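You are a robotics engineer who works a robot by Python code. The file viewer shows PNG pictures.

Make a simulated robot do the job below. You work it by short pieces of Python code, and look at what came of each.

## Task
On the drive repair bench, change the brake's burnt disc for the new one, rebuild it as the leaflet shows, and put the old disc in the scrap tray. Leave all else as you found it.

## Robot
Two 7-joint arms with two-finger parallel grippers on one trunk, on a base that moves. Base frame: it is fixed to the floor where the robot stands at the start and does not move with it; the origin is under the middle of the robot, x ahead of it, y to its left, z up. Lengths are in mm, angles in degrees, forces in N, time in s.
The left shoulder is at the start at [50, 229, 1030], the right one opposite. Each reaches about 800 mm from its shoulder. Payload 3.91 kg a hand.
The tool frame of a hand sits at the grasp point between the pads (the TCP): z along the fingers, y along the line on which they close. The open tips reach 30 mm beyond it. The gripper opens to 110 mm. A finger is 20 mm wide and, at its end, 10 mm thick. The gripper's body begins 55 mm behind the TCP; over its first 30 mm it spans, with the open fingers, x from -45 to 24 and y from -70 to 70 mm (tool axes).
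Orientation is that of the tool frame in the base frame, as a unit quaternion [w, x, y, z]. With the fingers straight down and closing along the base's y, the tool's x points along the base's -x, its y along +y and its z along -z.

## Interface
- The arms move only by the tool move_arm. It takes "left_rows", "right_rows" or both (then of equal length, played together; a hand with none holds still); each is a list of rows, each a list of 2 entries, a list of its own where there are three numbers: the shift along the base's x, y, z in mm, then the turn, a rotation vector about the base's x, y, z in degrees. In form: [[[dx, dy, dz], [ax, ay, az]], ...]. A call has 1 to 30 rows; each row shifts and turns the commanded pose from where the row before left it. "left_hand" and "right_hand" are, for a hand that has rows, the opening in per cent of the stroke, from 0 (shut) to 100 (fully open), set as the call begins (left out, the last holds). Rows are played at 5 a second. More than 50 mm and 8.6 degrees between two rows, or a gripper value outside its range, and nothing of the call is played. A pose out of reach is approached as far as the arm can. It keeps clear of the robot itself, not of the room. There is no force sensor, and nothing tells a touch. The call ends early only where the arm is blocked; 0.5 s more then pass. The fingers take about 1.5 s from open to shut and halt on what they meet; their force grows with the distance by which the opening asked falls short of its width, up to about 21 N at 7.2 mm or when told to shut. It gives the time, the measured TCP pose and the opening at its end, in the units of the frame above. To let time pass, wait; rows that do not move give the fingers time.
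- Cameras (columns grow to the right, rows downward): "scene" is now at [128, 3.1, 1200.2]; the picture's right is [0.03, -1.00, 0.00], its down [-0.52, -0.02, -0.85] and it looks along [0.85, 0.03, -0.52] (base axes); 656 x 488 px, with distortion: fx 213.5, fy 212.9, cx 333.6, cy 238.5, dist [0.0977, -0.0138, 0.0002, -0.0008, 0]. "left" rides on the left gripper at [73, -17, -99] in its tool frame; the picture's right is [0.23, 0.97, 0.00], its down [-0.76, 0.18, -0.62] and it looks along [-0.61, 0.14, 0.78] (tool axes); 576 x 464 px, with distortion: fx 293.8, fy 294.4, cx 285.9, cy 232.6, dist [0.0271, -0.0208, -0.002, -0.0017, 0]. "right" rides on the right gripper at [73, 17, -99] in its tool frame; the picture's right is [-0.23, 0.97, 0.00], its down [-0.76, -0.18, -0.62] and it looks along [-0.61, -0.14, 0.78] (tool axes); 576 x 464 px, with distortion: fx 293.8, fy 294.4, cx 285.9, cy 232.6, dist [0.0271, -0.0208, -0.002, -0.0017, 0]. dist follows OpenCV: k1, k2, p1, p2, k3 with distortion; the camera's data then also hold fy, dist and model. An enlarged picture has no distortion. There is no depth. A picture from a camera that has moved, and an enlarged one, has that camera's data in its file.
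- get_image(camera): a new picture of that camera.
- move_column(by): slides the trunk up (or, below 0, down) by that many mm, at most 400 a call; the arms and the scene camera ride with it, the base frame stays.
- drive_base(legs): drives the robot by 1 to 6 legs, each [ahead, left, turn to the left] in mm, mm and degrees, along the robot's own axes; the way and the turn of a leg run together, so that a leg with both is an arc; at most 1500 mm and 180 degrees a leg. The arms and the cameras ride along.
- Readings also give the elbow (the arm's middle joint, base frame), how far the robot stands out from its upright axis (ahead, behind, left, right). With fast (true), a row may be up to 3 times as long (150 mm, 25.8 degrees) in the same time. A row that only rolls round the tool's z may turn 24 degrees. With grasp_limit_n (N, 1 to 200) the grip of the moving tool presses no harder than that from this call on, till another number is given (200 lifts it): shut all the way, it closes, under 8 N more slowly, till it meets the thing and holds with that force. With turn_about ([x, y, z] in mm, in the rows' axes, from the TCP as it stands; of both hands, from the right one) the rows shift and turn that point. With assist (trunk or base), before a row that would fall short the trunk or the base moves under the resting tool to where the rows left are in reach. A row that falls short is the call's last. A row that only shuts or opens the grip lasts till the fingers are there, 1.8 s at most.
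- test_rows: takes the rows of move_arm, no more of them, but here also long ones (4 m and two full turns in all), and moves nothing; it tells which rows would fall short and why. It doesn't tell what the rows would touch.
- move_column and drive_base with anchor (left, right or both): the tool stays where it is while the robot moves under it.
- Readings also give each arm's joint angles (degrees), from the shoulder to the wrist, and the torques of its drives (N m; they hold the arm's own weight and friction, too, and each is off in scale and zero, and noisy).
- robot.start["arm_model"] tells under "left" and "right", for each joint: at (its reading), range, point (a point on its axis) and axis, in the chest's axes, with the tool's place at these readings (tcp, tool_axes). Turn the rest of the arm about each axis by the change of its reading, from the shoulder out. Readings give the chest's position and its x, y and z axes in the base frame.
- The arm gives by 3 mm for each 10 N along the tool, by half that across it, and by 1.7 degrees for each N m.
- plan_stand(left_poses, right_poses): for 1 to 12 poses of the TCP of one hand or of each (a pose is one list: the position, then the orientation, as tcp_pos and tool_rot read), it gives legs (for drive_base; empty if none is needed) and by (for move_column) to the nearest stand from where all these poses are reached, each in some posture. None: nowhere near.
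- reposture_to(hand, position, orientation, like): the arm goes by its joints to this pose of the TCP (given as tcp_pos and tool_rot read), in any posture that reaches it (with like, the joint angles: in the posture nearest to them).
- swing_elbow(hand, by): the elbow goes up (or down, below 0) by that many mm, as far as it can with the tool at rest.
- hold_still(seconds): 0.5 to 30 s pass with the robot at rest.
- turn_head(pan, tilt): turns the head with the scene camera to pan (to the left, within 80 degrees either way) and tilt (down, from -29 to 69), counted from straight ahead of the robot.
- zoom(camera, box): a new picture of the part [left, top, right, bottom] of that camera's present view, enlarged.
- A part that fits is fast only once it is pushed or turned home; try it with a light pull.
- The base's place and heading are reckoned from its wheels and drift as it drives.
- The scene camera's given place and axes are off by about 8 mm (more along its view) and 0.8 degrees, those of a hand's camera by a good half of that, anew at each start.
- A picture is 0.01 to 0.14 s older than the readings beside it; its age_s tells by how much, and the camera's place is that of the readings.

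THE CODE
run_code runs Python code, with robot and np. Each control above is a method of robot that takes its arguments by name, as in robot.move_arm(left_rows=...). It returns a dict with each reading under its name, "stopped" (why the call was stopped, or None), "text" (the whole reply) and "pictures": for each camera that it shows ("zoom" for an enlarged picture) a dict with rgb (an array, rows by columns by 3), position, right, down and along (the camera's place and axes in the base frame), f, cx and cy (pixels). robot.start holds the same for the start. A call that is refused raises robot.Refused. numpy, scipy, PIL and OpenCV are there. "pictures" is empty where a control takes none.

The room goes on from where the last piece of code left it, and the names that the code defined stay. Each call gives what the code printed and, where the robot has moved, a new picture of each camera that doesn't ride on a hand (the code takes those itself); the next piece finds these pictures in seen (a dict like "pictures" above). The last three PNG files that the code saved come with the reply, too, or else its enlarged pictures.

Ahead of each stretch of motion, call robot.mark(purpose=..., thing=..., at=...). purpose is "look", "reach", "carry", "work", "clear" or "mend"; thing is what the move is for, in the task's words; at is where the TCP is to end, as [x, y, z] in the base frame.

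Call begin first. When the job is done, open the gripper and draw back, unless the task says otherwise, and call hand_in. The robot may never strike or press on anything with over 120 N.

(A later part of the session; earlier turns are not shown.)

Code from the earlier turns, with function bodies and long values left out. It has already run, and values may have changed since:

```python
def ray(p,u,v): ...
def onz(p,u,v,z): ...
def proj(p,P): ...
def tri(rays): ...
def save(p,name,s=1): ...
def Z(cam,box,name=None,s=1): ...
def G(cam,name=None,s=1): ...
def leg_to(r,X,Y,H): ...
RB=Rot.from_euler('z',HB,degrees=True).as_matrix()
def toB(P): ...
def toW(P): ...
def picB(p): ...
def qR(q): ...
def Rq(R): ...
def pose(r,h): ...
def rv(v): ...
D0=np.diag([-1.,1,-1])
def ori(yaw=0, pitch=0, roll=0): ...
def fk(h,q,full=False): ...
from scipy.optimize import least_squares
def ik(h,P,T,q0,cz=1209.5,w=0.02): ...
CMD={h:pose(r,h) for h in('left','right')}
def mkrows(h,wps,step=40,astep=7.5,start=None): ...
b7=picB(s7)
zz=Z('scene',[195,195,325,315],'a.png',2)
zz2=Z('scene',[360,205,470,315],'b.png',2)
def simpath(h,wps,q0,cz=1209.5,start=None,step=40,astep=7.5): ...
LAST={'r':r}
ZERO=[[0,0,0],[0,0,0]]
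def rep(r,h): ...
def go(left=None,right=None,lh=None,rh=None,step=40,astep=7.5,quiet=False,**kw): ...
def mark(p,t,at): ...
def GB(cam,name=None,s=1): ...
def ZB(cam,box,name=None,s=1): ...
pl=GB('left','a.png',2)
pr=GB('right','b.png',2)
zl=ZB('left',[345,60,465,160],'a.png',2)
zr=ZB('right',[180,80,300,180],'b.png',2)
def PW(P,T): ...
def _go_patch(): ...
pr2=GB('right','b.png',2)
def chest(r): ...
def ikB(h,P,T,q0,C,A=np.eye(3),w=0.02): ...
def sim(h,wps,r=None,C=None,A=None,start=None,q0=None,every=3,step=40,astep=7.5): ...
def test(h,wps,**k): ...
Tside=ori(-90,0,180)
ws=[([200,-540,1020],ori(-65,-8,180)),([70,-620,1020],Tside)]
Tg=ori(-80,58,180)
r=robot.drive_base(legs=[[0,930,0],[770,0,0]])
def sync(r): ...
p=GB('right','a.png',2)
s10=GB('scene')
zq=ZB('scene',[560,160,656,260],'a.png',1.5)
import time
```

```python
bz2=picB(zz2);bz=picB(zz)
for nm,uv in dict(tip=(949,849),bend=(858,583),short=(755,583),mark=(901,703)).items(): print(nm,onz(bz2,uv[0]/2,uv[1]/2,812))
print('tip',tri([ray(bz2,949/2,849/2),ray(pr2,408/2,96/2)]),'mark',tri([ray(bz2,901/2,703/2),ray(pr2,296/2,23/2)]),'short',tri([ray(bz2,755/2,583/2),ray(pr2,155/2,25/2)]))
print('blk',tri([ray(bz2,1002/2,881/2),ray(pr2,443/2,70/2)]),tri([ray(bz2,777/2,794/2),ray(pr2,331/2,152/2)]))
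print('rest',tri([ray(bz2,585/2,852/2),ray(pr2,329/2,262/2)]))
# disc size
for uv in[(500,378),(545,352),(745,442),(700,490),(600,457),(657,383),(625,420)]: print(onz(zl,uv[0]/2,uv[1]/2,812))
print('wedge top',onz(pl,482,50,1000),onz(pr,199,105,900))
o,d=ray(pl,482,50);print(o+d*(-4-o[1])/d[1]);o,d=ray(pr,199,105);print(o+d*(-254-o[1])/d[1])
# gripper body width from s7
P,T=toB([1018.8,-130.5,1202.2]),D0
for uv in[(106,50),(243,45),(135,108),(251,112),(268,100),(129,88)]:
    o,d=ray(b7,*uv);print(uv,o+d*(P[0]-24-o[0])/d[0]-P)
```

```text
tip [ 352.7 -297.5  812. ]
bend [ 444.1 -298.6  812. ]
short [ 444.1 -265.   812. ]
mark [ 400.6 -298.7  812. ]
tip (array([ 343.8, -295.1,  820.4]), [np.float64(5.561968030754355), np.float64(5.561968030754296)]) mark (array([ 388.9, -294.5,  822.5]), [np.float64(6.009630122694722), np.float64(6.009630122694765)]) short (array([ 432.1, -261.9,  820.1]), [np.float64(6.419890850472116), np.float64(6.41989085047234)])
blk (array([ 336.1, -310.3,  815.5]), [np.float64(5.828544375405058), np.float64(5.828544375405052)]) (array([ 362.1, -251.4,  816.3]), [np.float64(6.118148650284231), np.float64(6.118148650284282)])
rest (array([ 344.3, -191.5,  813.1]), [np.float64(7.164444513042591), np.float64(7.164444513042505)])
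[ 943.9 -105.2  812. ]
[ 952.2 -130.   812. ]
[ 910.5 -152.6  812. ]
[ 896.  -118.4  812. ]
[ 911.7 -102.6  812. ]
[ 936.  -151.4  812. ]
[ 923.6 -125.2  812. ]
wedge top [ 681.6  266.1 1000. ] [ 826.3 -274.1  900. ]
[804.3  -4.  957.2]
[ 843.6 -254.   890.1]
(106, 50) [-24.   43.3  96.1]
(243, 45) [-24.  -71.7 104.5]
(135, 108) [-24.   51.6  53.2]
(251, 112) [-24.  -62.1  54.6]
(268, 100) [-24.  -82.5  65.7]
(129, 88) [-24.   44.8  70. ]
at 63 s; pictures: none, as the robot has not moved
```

```python
zt=803
print('zq: disc',onz(zq,652/1.5,238/1.5,zt+9.5),'corner',onz(zq,294/1.5,355/1.5,zt+3),'plate back',onz(zq,505/1.5,348/1.5,zt+3),'wedge',onz(zq,484/1.5,364/1.5,zt+3),onz(zq,686/1.5,545/1.5,zt+3),'edge',onz(zq,0,191/1.5,zt),onz(zq,800/1.5,187/1.5,zt),'front',onz(zq,625/1.5,688/1.5,zt))
print('zl: disc',onz(zl,627/2,420/2,zt+9.5),'corner',onz(zl,125/2,757/2,zt+3),'plate back',onz(zl,505/2,676/2,zt+3),'wedge',onz(zl,468/2,722/2,zt+3),'edge',onz(zl,0,375/2,zt),onz(zl,865/2,313/2,zt))
print('zr: disc',onz(zr,288/2,360/2,zt+9.5),'rim',onz(zr,410/2,335/2,zt+9.5),onz(zr,360/2,297/2,zt+9.5),onz(zr,345/2,412/2,zt+9.5),'corner',onz(zr,994/2,676/2,zt+3),'plate back',onz(zr,508/2,634/2,zt+3),'wedge',onz(zr,536/2,674/2,zt+3),'edge',onz(zr,235/2,275/2,zt),onz(zr,575,313/2,zt))
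Z('scene',[370,150,450,215],'a.png',1.5)
```

```text
zq: disc [ 958.5 -169.8  812.5] corner [879.6  56.5 806. ] plate back [884.6 -46.9 806. ] wedge [873.5 -28.7 806. ] [760.6 -31.6 806. ] edge [1008.6  121.8  803. ] [1012.5 -299.8  803. ] front [687.1  50.  803. ]
zl: disc [ 922.8 -124.5  812.5] corner [854.7  87.3 806. ] plate back [857.3 -15.7 806. ] wedge [847.    6.2 806. ] edge [976.7  10.9 803. ] [ 970.8 -289.1  803. ]
zr: disc [ 934.4 -156.5  812.5] rim [ 945.1 -179.3  812.5] [ 957.3 -157.5  812.5] [ 918.8 -182.8  812.5] corner [ 872.7 -344.7  806. ] plate back [ 869.4 -252.7  806. ] wedge [ 860.3 -264.9  806. ] edge [ 979.2 -101.   803. ] [ 979.4 -319.9  803. ]
at 63 s; pictures: a.png
```

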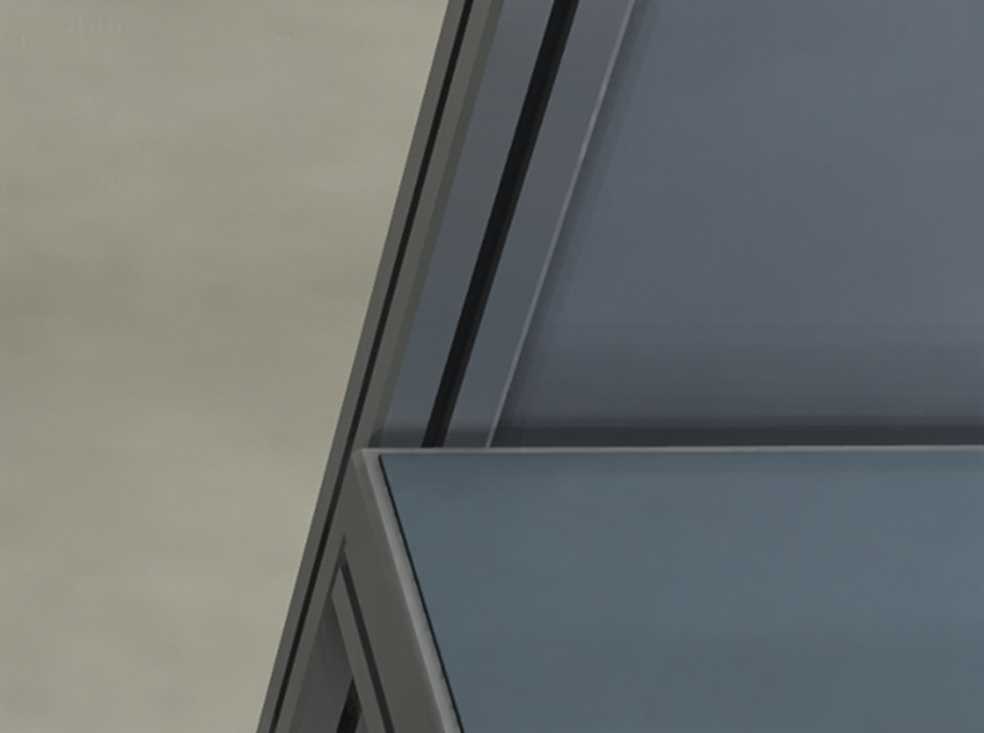

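```python
for lean in(42,45,48):
  Tk=ori(0,-lean,180)
  corner=np.array([412,-297,806.]);Pk=corner-Tk@np.array([10,0,30.])
  for Yc in(0,80,160):
    for cz in(1210,1280):
        q,e=ikB('right',Pk,Tk,[60,60,-60,70,-60,90,78],np.array([0,Yc,cz]));print(lean,Yc,cz,Pk,q.round(),round(e,1))
```

```text
42 0 1210 [ 424.6 -297.   835. ] [ 63.  34. -85.  56. -87. 108.  22.] 0.0
42 0 1280 [ 424.6 -297.   835. ] [ 58.  25. -89.  38. -89. 101.  13.] 0.0
42 80 1210 [ 424.6 -297.   835. ] [ 64.  39. -87.  48. -90. 108.  10.] 0.0
42 80 1280 [ 424.6 -297.   835. ] [ 59.  26. -90.  24. -90. 101.  -2.] 0.1
42 160 1210 [ 424.6 -297.   835. ] [ 65.  38. -90.  31. -92. 107.  -7.] 0.1
42 160 1280 [ 424.6 -297.   835. ] [ 59.  25. -92.   8. -91.  97. -18.] 12.1
45 0 1210 [ 426.1 -297.   834.3] [ 63.  32. -86.  51. -87. 110.  20.] 0.0
45 0 1280 [ 426.1 -297.   834.3] [ 58.  20. -89.  28. -89. 104.   8.] 0.1
45 80 1210 [ 426.1 -297.   834.3] [ 64.  35. -88.  42. -89. 110.   7.] 0.0
45 80 1280 [ 426.1 -297.   834.3] [ 59.  18. -91.   8. -91. 103. -10.] 3.1
45 160 1210 [ 426.1 -297.   834.3] [ 65.  31. -92.  18. -93. 109. -14.] 0.1
45 160 1280 [ 426.1 -297.   834.3] [ 59.  25. -93.   8. -91.  98. -18.] 19.3
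48 0 1210 [ 427.6 -297.   833.5] [ 63.  29. -87.  45. -86. 113.  17.] 0.0
48 0 1280 [ 427.6 -297.   833.5] [ 58.  11. -91.   9. -90. 106.  -2.] 1.1
48 80 1210 [ 427.6 -297.   833.5] [ 64.  31. -89.  35. -89. 112.   3.] 0.0
48 80 1280 [ 427.6 -297.   833.5] [ 59.  17. -92.   8. -91. 104. -10.] 10.6
48 160 1210 [ 427.6 -297.   833.5] [ 65.  25. -94.   8. -94. 110. -19.] 5.4
48 160 1280 [ 427.6 -297.   833.5] [ 59.  24. -94.   8. -91.  99. -17.] 26.6
at 63 s; pictures: none, as the robot has not moved
```

```python
mark('mend','hex key, to hook the new disc',[70,-600,1020])
r=robot.drive_base(legs=[[-185,-40,0],[10,-835,0]]);sync(r)
print(r['text'][-330:]);print(chest(r),CMD['right'][0])
s11=GB('scene')
zk=ZB('scene',[370,225,480,315],'a.png',2)
```

```text
06]
right_elbow: [1691.9, -557.3, 1225.3]
trunk travel left (down, up): [-432.0, 71.0]
robot x, y, heading: [1223.1, -482.0, 102.5]
stands out: [391.0, 295.0, 601.0, 719.0]
chest position: [1224.2, -482.7, 1211.9]
chest axes: [[-0.2186, 0.9758, 0.0], [-0.9758, -0.2186, 0.0004], [0.0004, 0.0001, 1.0]]
head pan, tilt: [-0.1, 50.0]
(array([   2.6,   20.9, 1211.9]), array([[ 1., -0.,  0.],
       [ 0.,  1., -0.],
       [ 0.,  0.,  1.]])) [  73.6 -597.4 1018.7]
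at 72 s; pictures: scene, a.png
```

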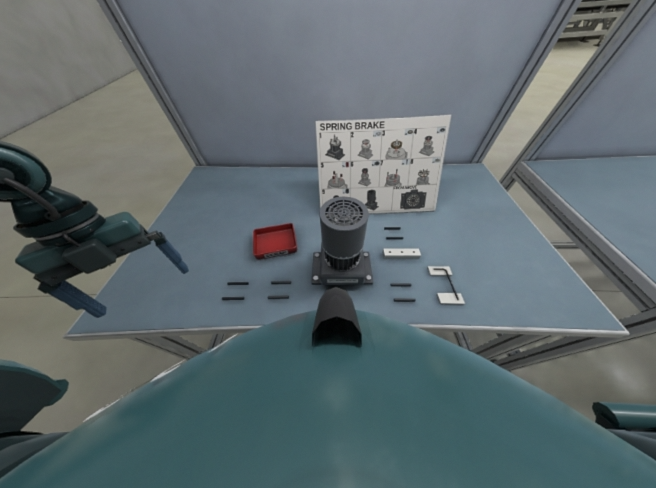

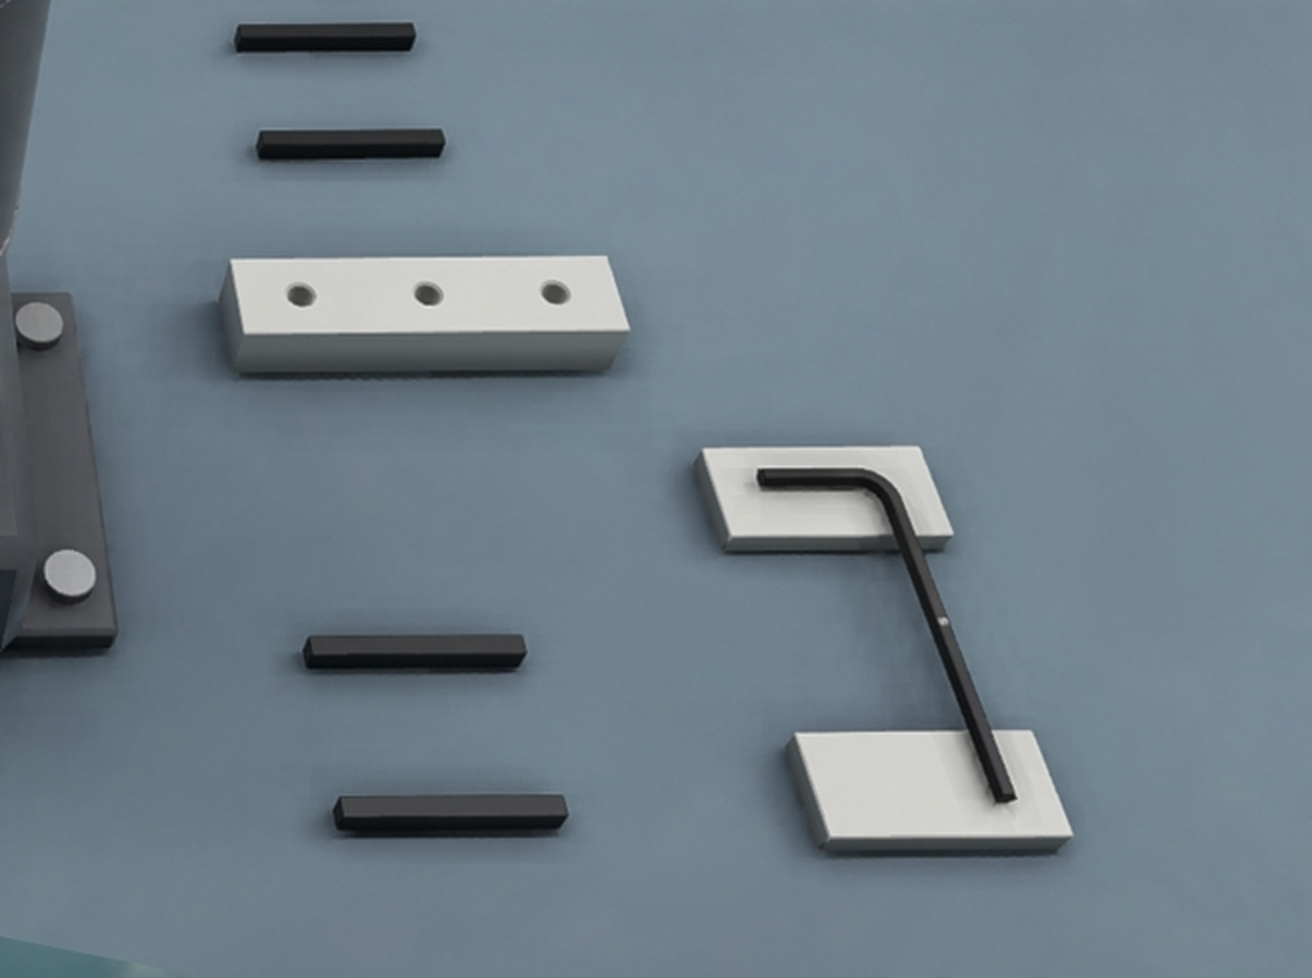

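```python
for nm,uv in dict(tip=(1006,797),short=(760,478),mark=(943,621)).items(): print(nm,onz(zk,uv[0]/2,uv[1]/2,815))
import inspect
def go(left=None,right=None,lh=None,rh=None,step=40,astep=7.5,quiet=False,**kw):
    R={};E={}
    for h,w in(('left',left),('right',right)):
        if w is not None: R[h],E[h]=mkrows(h,w,step,astep)
    n=max(len(v) for v in R.values())
    for h in R: R[h]=R[h]+[ZERO]*(n-len(R[h]))
    for i in range(0,n,30):
        a={h+'_rows':R[h][i:i+30] for h in R}
        if lh is not None: a['left_hand']=lh
        if rh is not None: a['right_hand']=rh
        r=robot.move_arm(**a,**kw);LAST['r']=r
        ex={k:r[k] for k in r if k not in robot.start and 'joints allow' not in k}
        if r['stopped'] or ex:
            print('!!',r['stopped'],ex)
            if r['stopped'] or 'cut short' in r:
                for h in R: CMD[h]=E[h];rep(r,h);CMD[h]=pose(r,h)
                raise RuntimeError('stopped')
    for h in R:
        CMD[h]=E[h]
        if not quiet: rep(r,h)
    return r
w=[([300,-450,990],ori(-45,0,180)),([415,-300,915],ori(0,0,180))]
test('right',w)
mark('reach','hex key',[426,-298,835])
r=go(right=w,rh=45)
k1=GB('right','a.png',2)
```

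```text
tip [ 362.1 -298.5  815. ]
short [ 452.5 -265.   815. ]
mark [ 409.9 -299.5  815. ]
every row is in reach
right P [ 416.1 -299.4  915.3] err [1.1 0.6 0.3] rot [-0.2 -0.3 -0. ] gap 49.5 q [  80.   67.  -98.  109. -100.   75.   44.]
at 76 s; pictures: scene, a.png
```

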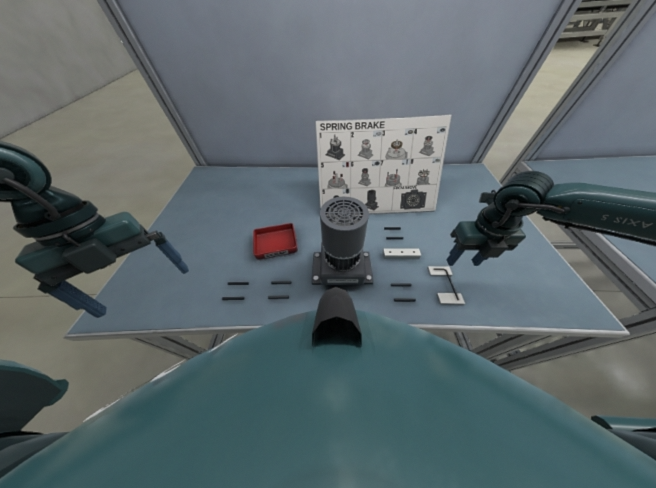

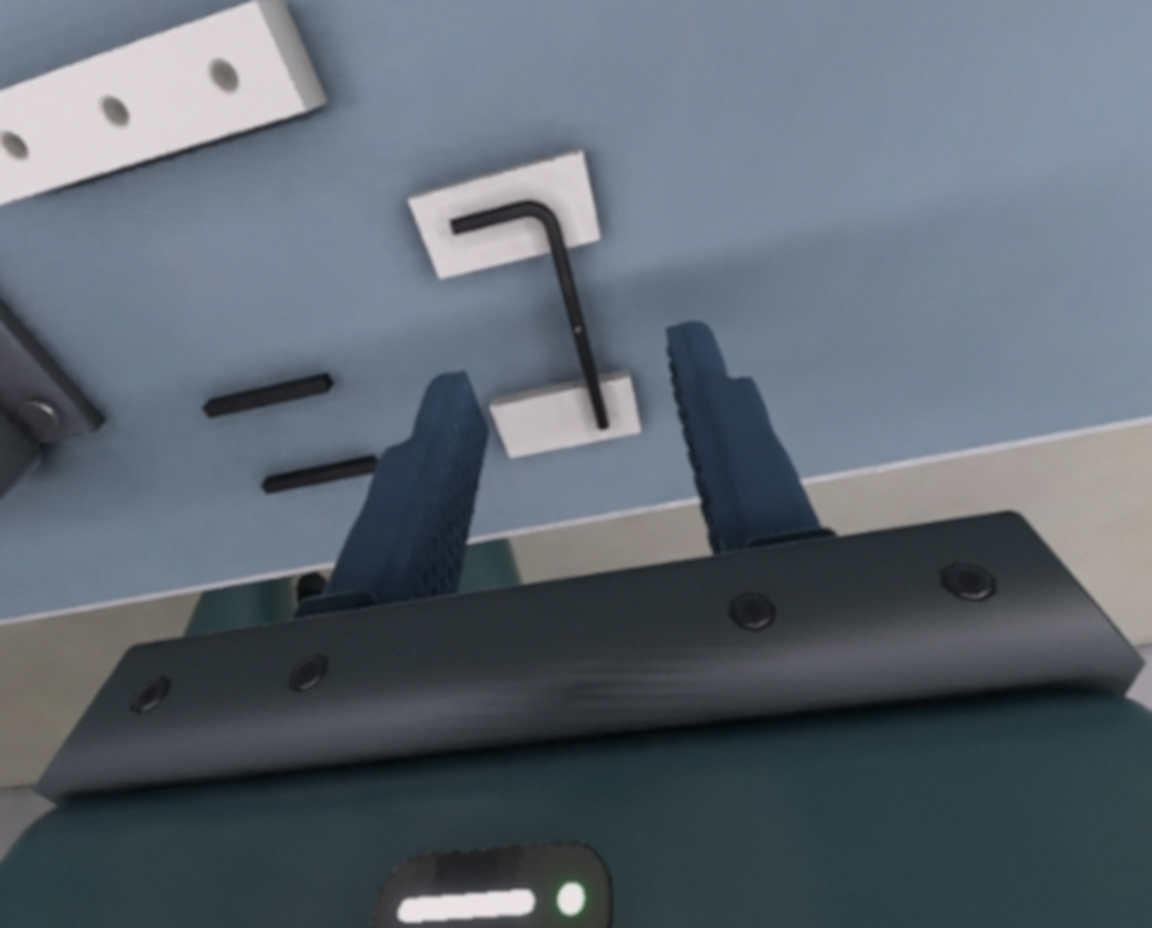

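```python
k1z=ZB('right',[190,65,380,240],'a.png',2)
k1s=ZB('scene',[420,195,530,315],'b.png',2)
k1r=LAST['r']
for nm,P in dict(a=[10,24.75,30],b=[10,-24.75,30],c=[-10,-24.75,30],d=[-10,24.75,30]).items():
    Pp,T=pose(k1r,'right');print(nm,proj(k1z,Pp+T@np.array(P))*2,proj(k1s,Pp+T@np.array(P))*2)
```

```text
a [[828.5 521.5]] [[645.  558.8]]
b [[297.8 633.8]] [[486.8 558.3]]
c [[364.6 804.3]] [[508.8 613.2]]
d [[855.6 708.9]] [[670.6 613.7]]
at 76 s; pictures: a.png, b.png
```

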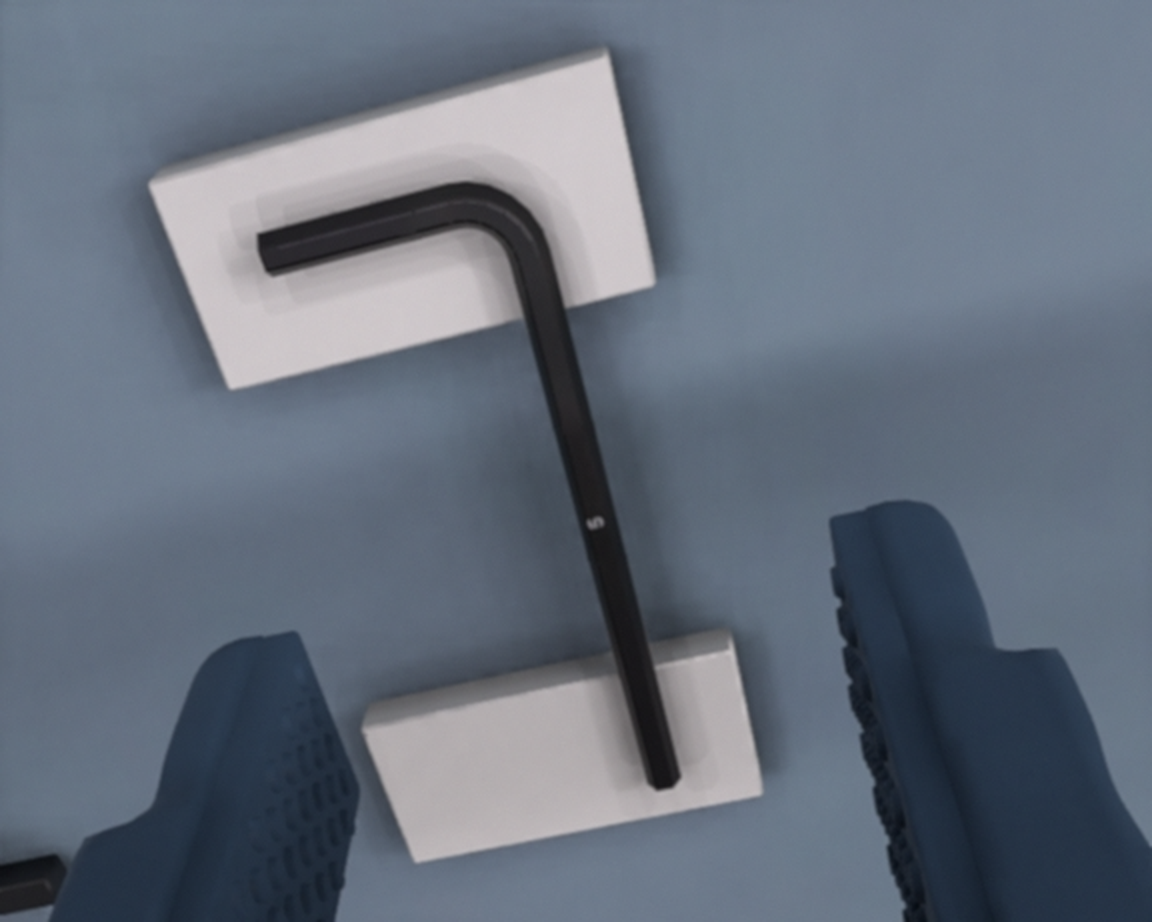

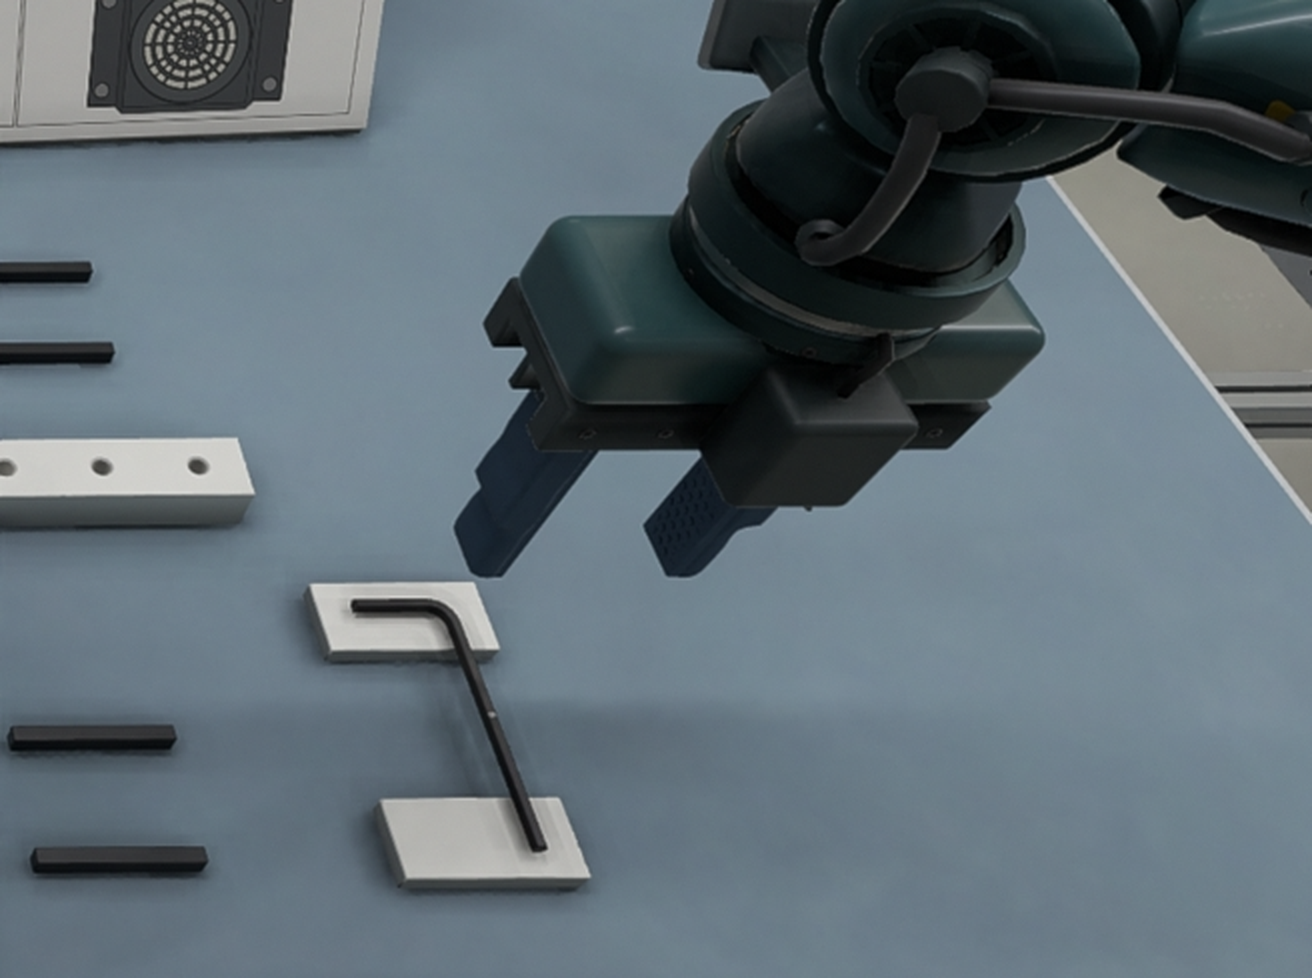

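```python
CAL={c:np.zeros(6) for c in('scene','left','right')}
def corr(p,cam,c=None):
    c=CAL[cam] if c is None else c
    R=np.stack([p['right'],p['down'],p['along']],1).astype(float)
    U,_,Vt=np.linalg.svd(R);R=U@Vt
    q=dict(p);q['position']=np.array(p['position'])+R@c[:3]
    R2=R@rv(c[3:]);q['right'],q['down'],q['along']=R2.T
    return q
OBS=[]  # (cam,pic,id or xyz,u,v,sigma px)
def add(cam,p,d,s=2,sig=1.):
    for k,(u,v) in d.items(): OBS.append((cam,p,k,u/s,v/s,sig))
def addtool(cam,p,r,h,lst,s=2,sig=1.5):
    P,T=pose(r,h)
    for t,(u,v) in lst: OBS.append((cam,p,P+T@np.array(t,float),u/s,v/s,sig))
PRI={'scene':np.array([8,8,12,.8,.8,.8]),'left':np.array([4,4,6,.45,.45,.45]),'right':np.array([4,4,6,.45,.45,.45])}
def BA(show=True,extra=None):
    ids=sorted({o[2] for o in OBS if isinstance(o[2],str)})
    ids=[i for i in ids if sum(1 for o in OBS if isinstance(o[2],str) and o[2]==i)>1]
    X0=[tri([ray(corr(o[1],o[0]),o[3],o[4]) for o in OBS if isinstance(o[2],str) and o[2]==i])[0] for i in ids]
    cams=list(CAL);obs=[o for o in OBS if not isinstance(o[2],str) or o[2] in ids]
    def f(x):
        C={c:x[6*i:6*i+6] for i,c in enumerate(cams)};X=dict(zip(ids,x[18:].reshape(-1,3)));res=[];cache={}
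        for cam,p,k,u,v,sg in obs:
            if id(p) not in cache: cache[id(p)]=corr(p,cam,C[cam])
            res.append((proj(cache[id(p)],X[k] if isinstance(k,str) else k)[0]-[u,v])/sg)
        e=extra(X) if extra else []
        return np.r_[np.concatenate(res),np.concatenate([C[c]/PRI[c] for c in cams]),e]
    s=least_squares(f,np.r_[np.concatenate([CAL[c] for c in cams]),np.ravel(X0)],loss='soft_l1',f_scale=2)
    for i,c in enumerate(cams): CAL[c]=s.x[6*i:6*i+6]
    X=dict(zip(ids,s.x[18:].reshape(-1,3)))
    if show:
        for c in cams: print(c,np.array2string(CAL[c],precision=2))
        for k in ids: print(k,X[k])
        rs=s.fun[:2*len(obs)].reshape(-1,2);print('rms',np.sqrt((rs**2).mean()).round(2))
        for o,e in zip(obs,rs):
            if np.abs(e).max()>2.5: print('  big',o[0],o[2],o[3:5],e)
    return X
add('right',k1z,dict(F1=(149,184),F2=(609,52),F3=(656,284),F4=(230,389),N1=(362,731),N2=(733,646),N3=(763,795),N4=(416,862),M=(595,523)))
add('scene',k1s,dict(F1=(311,584),F2=(474,582),F3=(499,649),F4=(330,651),N1=(382,799),N2=(560,797),N3=(591,877),N4=(402,879),M=(492,714)))
add('right',k1,dict(H3=(224,75),H2=(116,110),H1=(14,145),B3=(291,112)) and dict(H3=(224,75),H2=(116,110),H1=(14,145)),sig=.6)
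add('scene',k1s,dict(H3=(198,465),H2=(101,466)))
addtool('right',k1z,k1r,'right',[((10,24.75,30),(830,518)),((10,-24.75,30),(297,632)),((-10,-24.75,30),(359,795))])
addtool('right',pr2,LAST['r'],'right',[]) 
addtool('scene',k1s,k1r,'right',[((10,24.75,30),(643,525)),((-10,24.75,30),(668,575)),((-10,-24.75,30),(503,576))])
X=BA()
```

```text
scene [ 5.02  6.5   3.1  -0.73 -0.23 -0.29]
left [-0.  0. -0.  0.  0. -0.]
right [ 0.06  0.11  0.1  -0.11  0.05 -0.14]
F1 [ 451.3 -253.2  808.7]
F2 [ 452.7 -311.6  808.3]
F3 [ 425.3 -311.7  808.6]
F4 [ 424.4 -253.3  807.8]
H2 [ 493.9 -184.9  818.8]
H3 [ 494.4 -220.1  819.7]
M [ 397.4 -297.4  814.3]
N1 [ 369.2 -254.3  809.2]
N2 [ 370.7 -312.7  808.6]
N3 [ 343.2 -312.8  809.2]
N4 [ 342.1 -254.4  807.9]
rms 0.46
at 76 s; pictures: none, as the robot has not moved
```

```python
c=corr(k1z,'right')
print(onz(c,664/2,780/2,812),onz(c,543/2,300/2,812),onz(c,263/2,253/2,812),onz(c,440/2,208/2,812))
Tk=ori(0,-44,180)
corner=np.array([415,-297.4,802.5]);Pk=corner-Tk@np.array([10,0,30.])
r=go(right=[(Pk+[0,0,14],Tk)],rh=25)
k2r=r;k2=GB('right','a.png',2);k2z=ZB('right',[190,120,400,290],'b.png',2);k2s=ZB('scene',[415,235,505,315],'c.png',2)
```

```text
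[ 351.6 -298.2  812. ] [ 427.6 -297.5  812. ] [ 441.1 -264.8  812. ] [ 441.3 -287.8  812. ]
right P [ 429.1 -296.4  846.1] err [0.4 1.  1.1] rot [ 0.2 -0.1 -0.1] gap 27.6 q [  70.   35. -101.   53.  -76.  105.   18.]
at 77 s; pictures: scene, a.png, b.png, c.png
```

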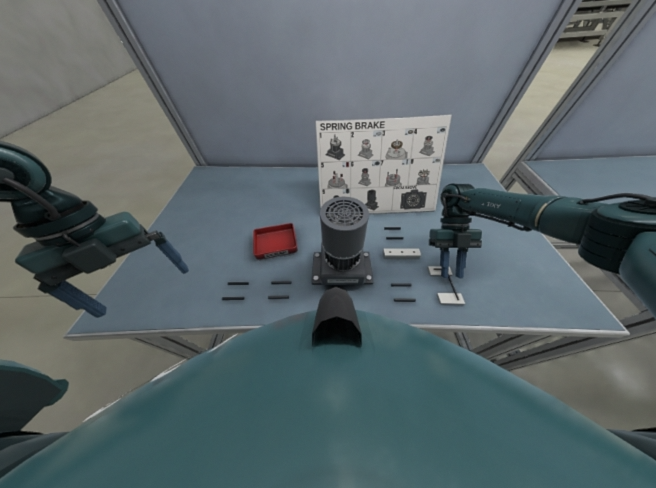

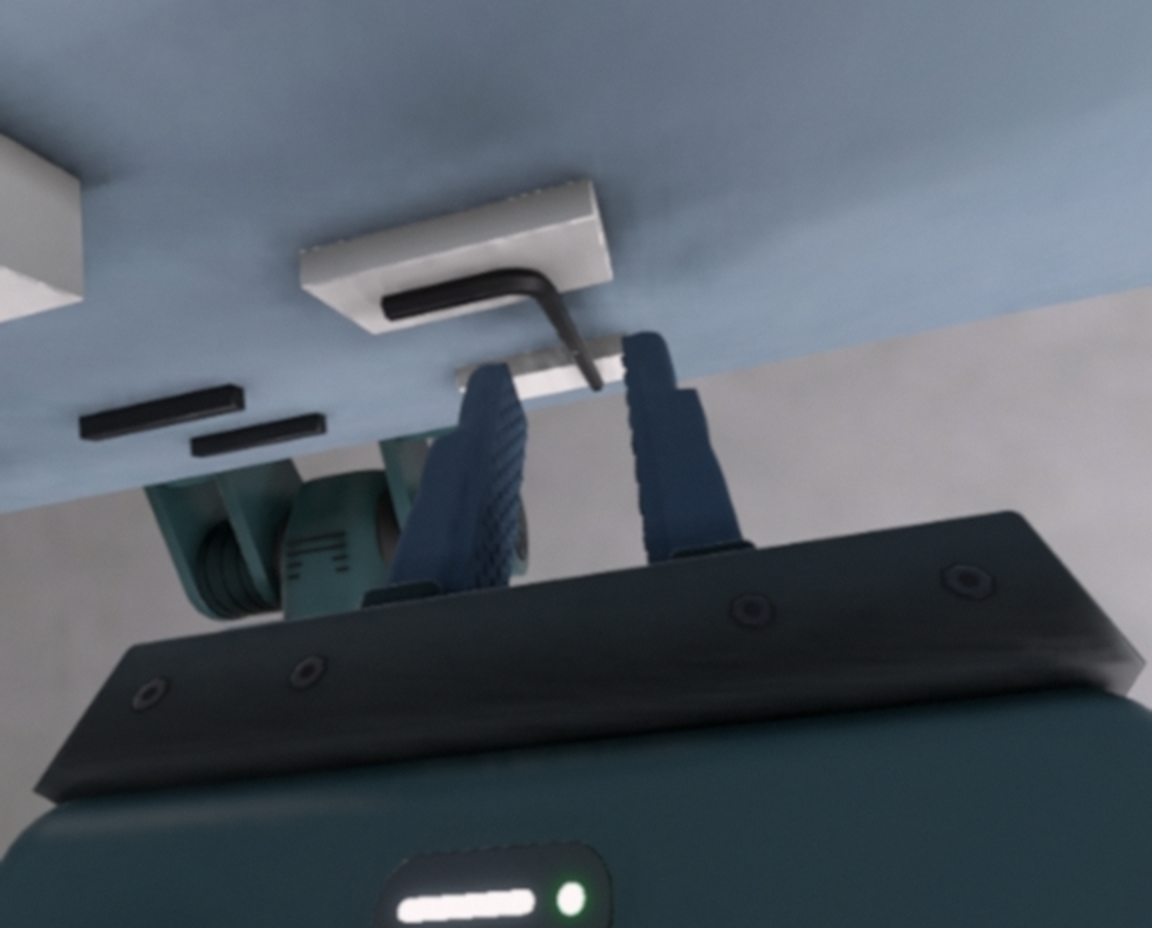

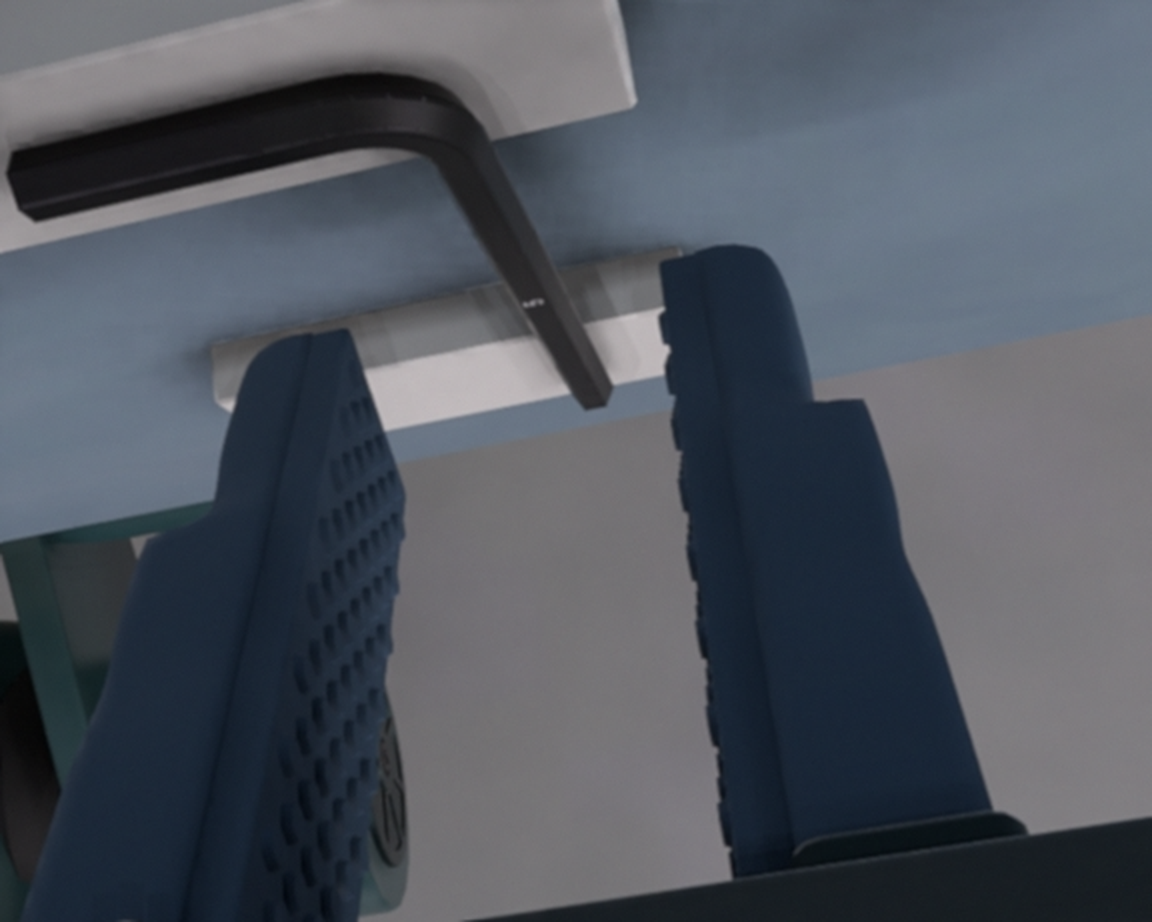

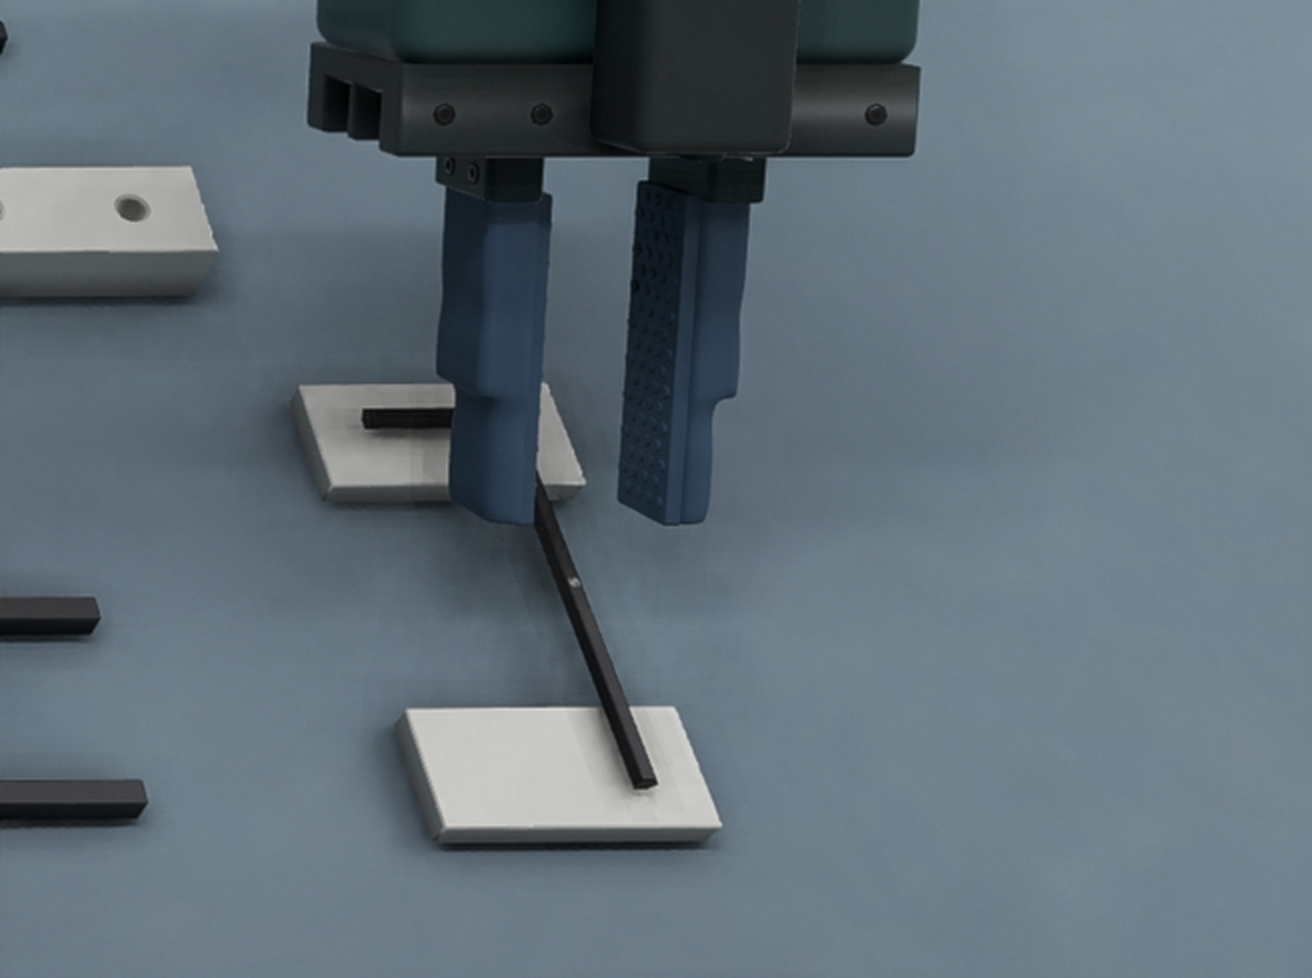

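```python
add('right',k2z,dict(F3=(637,104),M=(533,302),N1=(215,402)),sig=1.5)
add('right',k2,dict(F1=(301,287),F2=(598,216),F4=(374,334)),sig=.7)
add('scene',k2s,dict(F1=(300,386),F3=(586,484),F4=(331,486),N1=(407,710),N2=(674,707),N3=(722,826),N4=(444,828),M=(574,581),H3=(132,207)))
addtool('right',k2z,k2r,'right',[((10,13.8,30),(661,261)),((10,-13.8,30),(347,330)),((-10,-13.8,30),(405,495))],sig=2)
addtool('scene',k2s,k2r,'right',[((10,13.8,30),(618,502)),((-10,13.8,30),(666,524)),((-10,-13.8,30),(534,524))],sig=2)
X=BA()
c=corr(k2,'right')
for uv,k in(((301,252),'F1'),((591,180),'F2')):
    o,d=ray(c,uv[0]/2,uv[1]/2);print(o+d*(X[k][0]-o[0])/d[0])
```

```text
scene [ 6.34  7.63  4.61 -0.62 -0.26 -0.23]
left [ 0. -0. -0. -0.  0. -0.]
right [-0.59 -1.35  0.16 -0.49  0.16 -0.1 ]
F1 [ 451.1 -253.   808.5]
F2 [ 452.7 -311.4  809. ]
F3 [ 425.2 -311.6  808.6]
F4 [ 424.3 -253.4  808.6]
H2 [ 493.7 -185.3  818.9]
H3 [ 494.2 -220.3  819.8]
M [ 397.4 -297.3  814.2]
N1 [ 369.  -254.1  809.1]
N2 [ 370.5 -312.5  808.5]
N3 [ 343.2 -312.5  809.4]
N4 [ 342.3 -254.4  808.7]
rms 0.92
  big right [ 406.3 -274.7  885.2] (179.5, 397.5) [2.3 2.9]
  big right [ 415.4 -310.1  817.5] (330.5, 130.5) [-3.6 -2.9]
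  big right [ 415.5 -282.5  817.6] (173.5, 165.0) [-0.7 -4.4]
[ 451.1 -253.7  801.5]
[ 452.7 -311.3  802.2]
at 77 s; pictures: none, as the robot has not moved
```

```python
r=go(right=[(Pk+[0,-0.8,0],Tk,8)])
r=go(right=[(None,None)],rh=0)
kg=r;KEYPICK=(CMD['right'][0].copy(),CMD['right'][1].copy(),pose(r,'right'))
mark('carry','hex key',[400,-330,960])
r=go(right=[(Pk+[0,-0.8,40],Tk,20)])
k3r=r;k3z=ZB('right',[190,120,400,290],'a.png',2);k3s=ZB('scene',[415,225,505,305],'b.png',2)
```

```text
right P [ 428.1 -300.3  831. ] err [-0.5 -2.1 -0. ] rot [ 0.1 -0.2 -0.1] gap 27.6 q [  69.   34. -101.   50.  -76.  103.   16.]
right P [ 428.  -300.2  830.9] err [-0.6 -2.  -0.1] rot [ 0.1 -0.2 -0.1] gap 5.1 q [  69.   34. -101.   50.  -76.  103.   16.]
right P [ 430.  -300.8  870.6] err [ 1.3 -2.6 -0.4] rot [-0.  -0.2 -0. ] gap 5.1 q [  74.   38. -102.   57.  -74.  106.   20.]
at 80 s; pictures: scene, a.png, b.png
```

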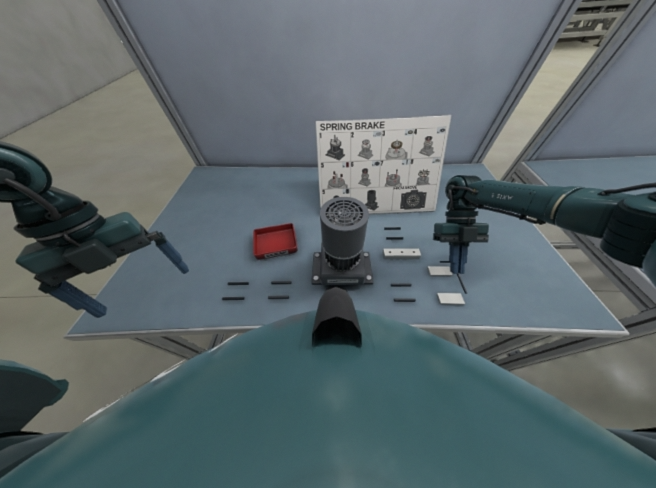

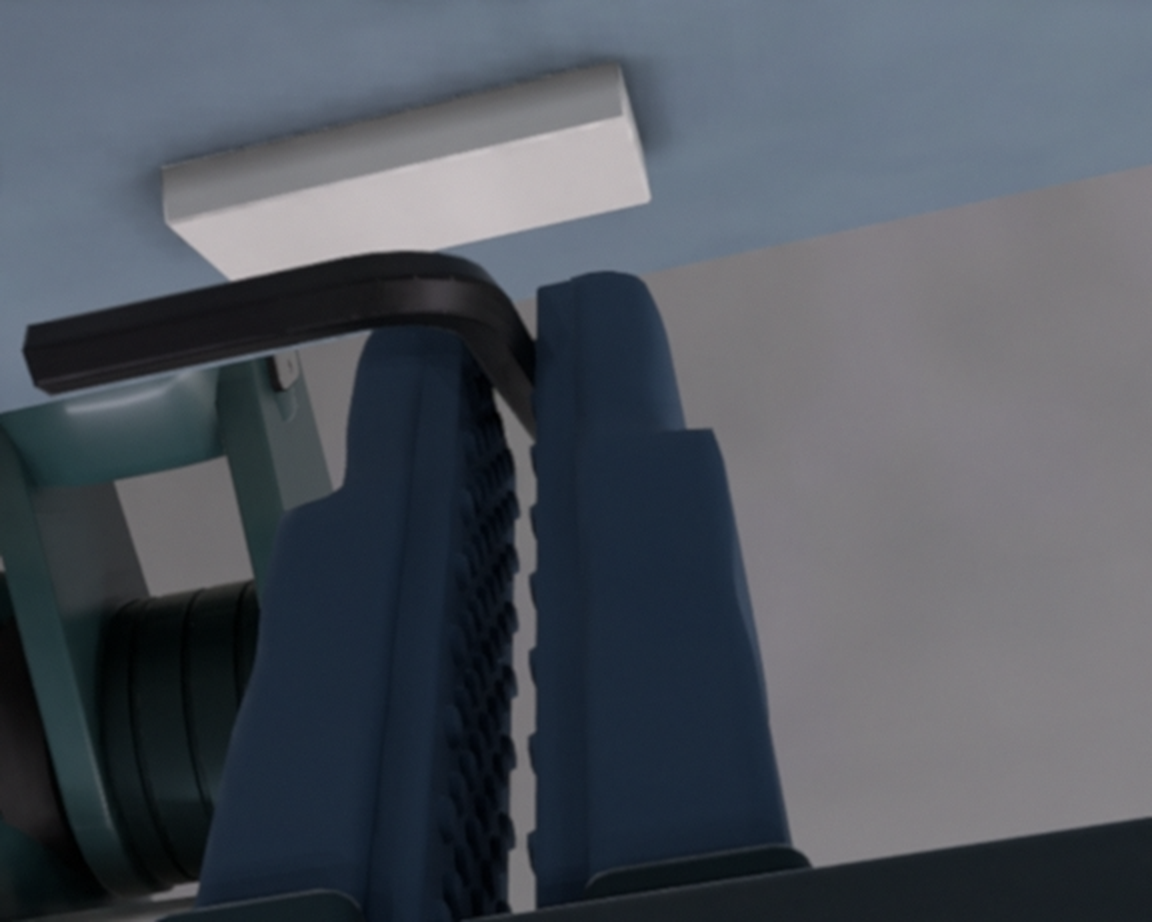

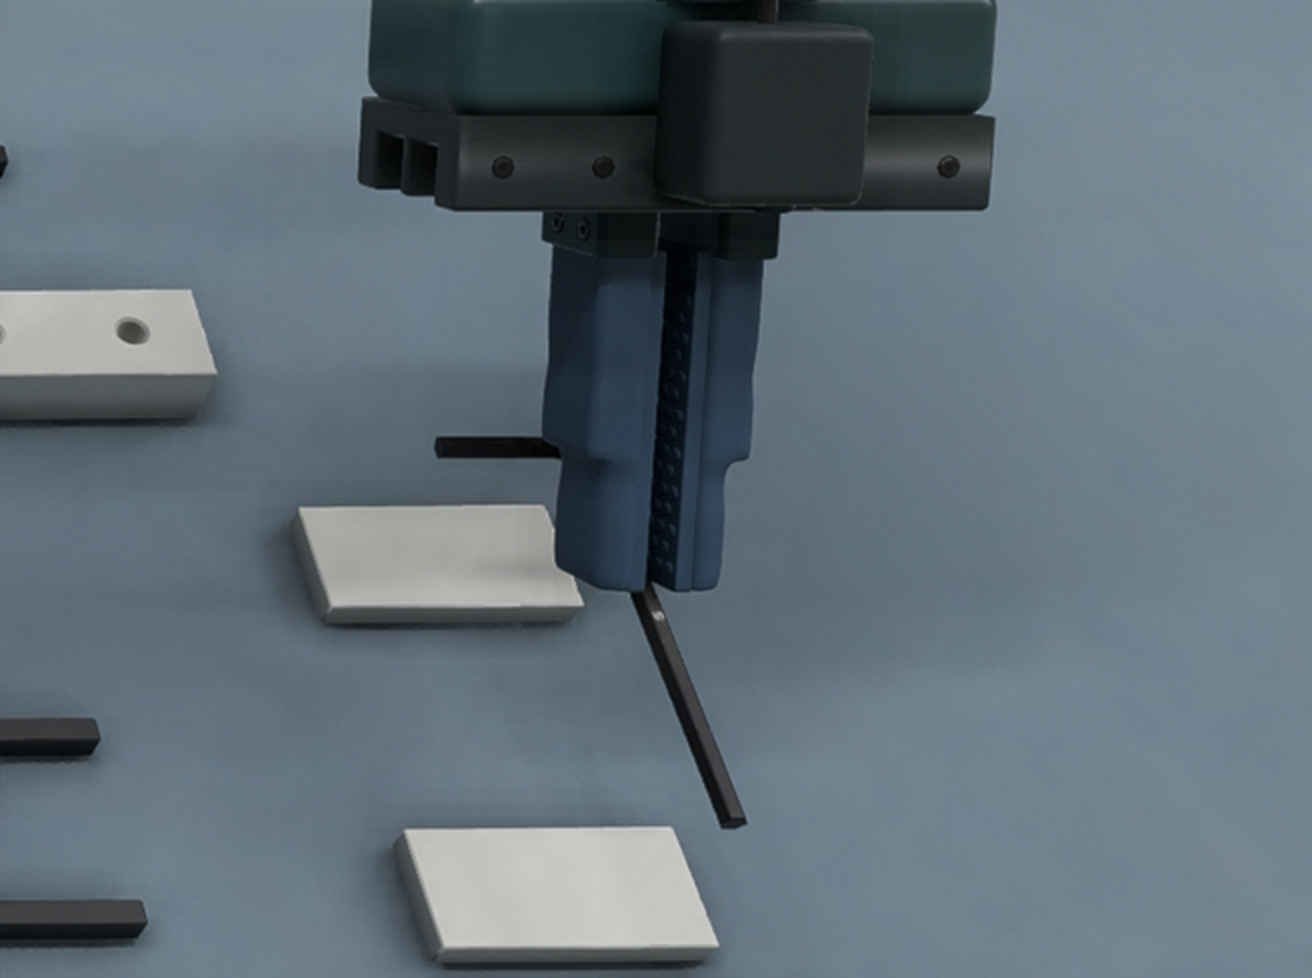

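```python
P,T=pose(k3r,'right');c=corr(k3s,'scene')
def onplane(p,u,v,P0,n):
    o,d=ray(p,u,v);return o+d*((P0-o)@n)/(d@n)
print('tip',T.T@(onplane(c,733/2,823/2,P,T[:,1])-P),'mark',T.T@(onplane(c,658/2,616/2,P,T[:,1])-P))
P0,T0=pose(kg,'right');print('model',T0.T@(np.array([351.6,P0[1],811.3])-P0),T0.T@(np.array([397.4,P0[1],814])-P0))
KT=T0.T@(np.array([351.6,P0[1],811.3])-P0)
Tc=ori(-90,50,180)
w=[([380,-400,960],ori(-20,-20,180)),([230,-610,1020],ori(-60,20,180)),([70,-745,1068],Tc)]
sim('right',w,every=4);test('right',w)
```

```text
tip [-40.7  -0.   69.7] mark [-9.1 -0.  36.2]
model [-41.6   0.1  67.1] [-10.4   0.1  33.4]
0 [ 419. -319.  889.] [  76.   46. -101.   67.  -74.  102.   26.] e 0.0 elb [ 277. -414. 1155.] wr [ 539. -325. 1036.]
4 [ 380. -400.  960.] [ 85.  74. -97.  93. -80.  94.  38.] e 0.0 elb [ 157. -500. 1201.] wr [ 441. -422. 1139.]
8 [ 305. -505.  990.] [ 87. 101. -94. 108. -94.  86.  48.] e 0.0 elb [  15. -516. 1214.] wr [ 313. -496. 1180.]
12 [ 230. -610. 1020.] [  90.  122.  -93.  112. -107.   75.   52.] e 0.0 elb [ -94. -481. 1213.] wr [ 198. -554. 1199.]
16 [ 123. -700. 1052.] [  91.  137.  -93.  112. -127.   68.   63.] e 0.0 elb [-158. -436. 1209.] wr [ 107. -579. 1197.]
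18 [  70. -745. 1068.] [  93.  141.  -94.  107. -139.   65.   69.] e 0.0 elb [-172. -421. 1200.] wr [  70. -599. 1190.]
every row is in reach
at 80 s; pictures: scene
```

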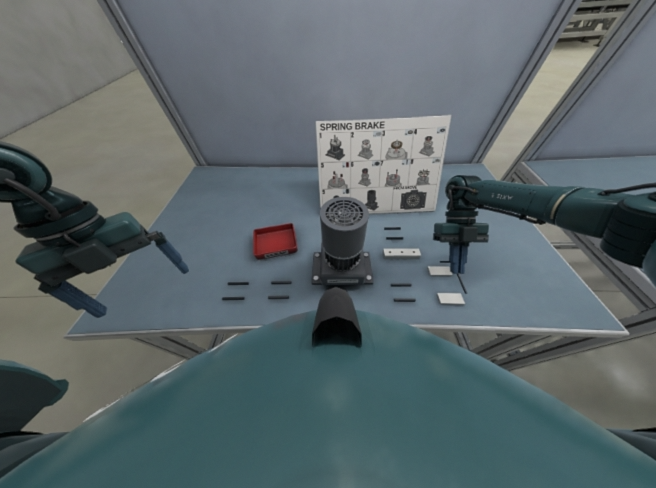

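```python
KT=np.array([-41.,0,68.5])
mark('carry','hex key, to hook the new disc',[870,200,1068])
r=go(right=w)
r=robot.drive_base(legs=[[-10,965,0],[790,0,0]]);sync(r)
print(r['text'][-400:]);print(chest(r),CMD['right'][0])
h1=GB('right','a.png',2)
```

```text
right P [  70.  -747.3 1066.1] err [-0.  -2.3 -1.9] rot [-0.1  0.1 -0.3] gap 5.1 q [  94.  141.  -95.  107. -139.   65.   69.]
, 64.6, 68.5]
right_joint torques: [-4.93, -0.08, 6.5, -0.14, -0.47, -0.23, -0.07]
right_elbow: [568.5, -9.4, 1193.3]
trunk travel left (down, up): [-435.0, 68.0]
robot x, y, heading: [96.9, 55.0, 103.9]
stands out: [393.0, 295.0, 602.0, 798.0]
chest position: [95.7, 56.9, 1215.0]
chest axes: [[-0.2418, 0.9703, -0.0011], [-0.9703, -0.2418, 0.0], [-0.0003, 0.0011, 1.0]]
head pan, tilt: [-0.1, 50.0]
(array([ 768.5, 1009.9, 1215. ]), array([[ 1., -0.,  0.],
       [ 0.,  1.,  0.],
       [-0.,  0.,  1.]])) [ 853.9  244.  1066.9]
at 97 s; pictures: scene, a.png
```

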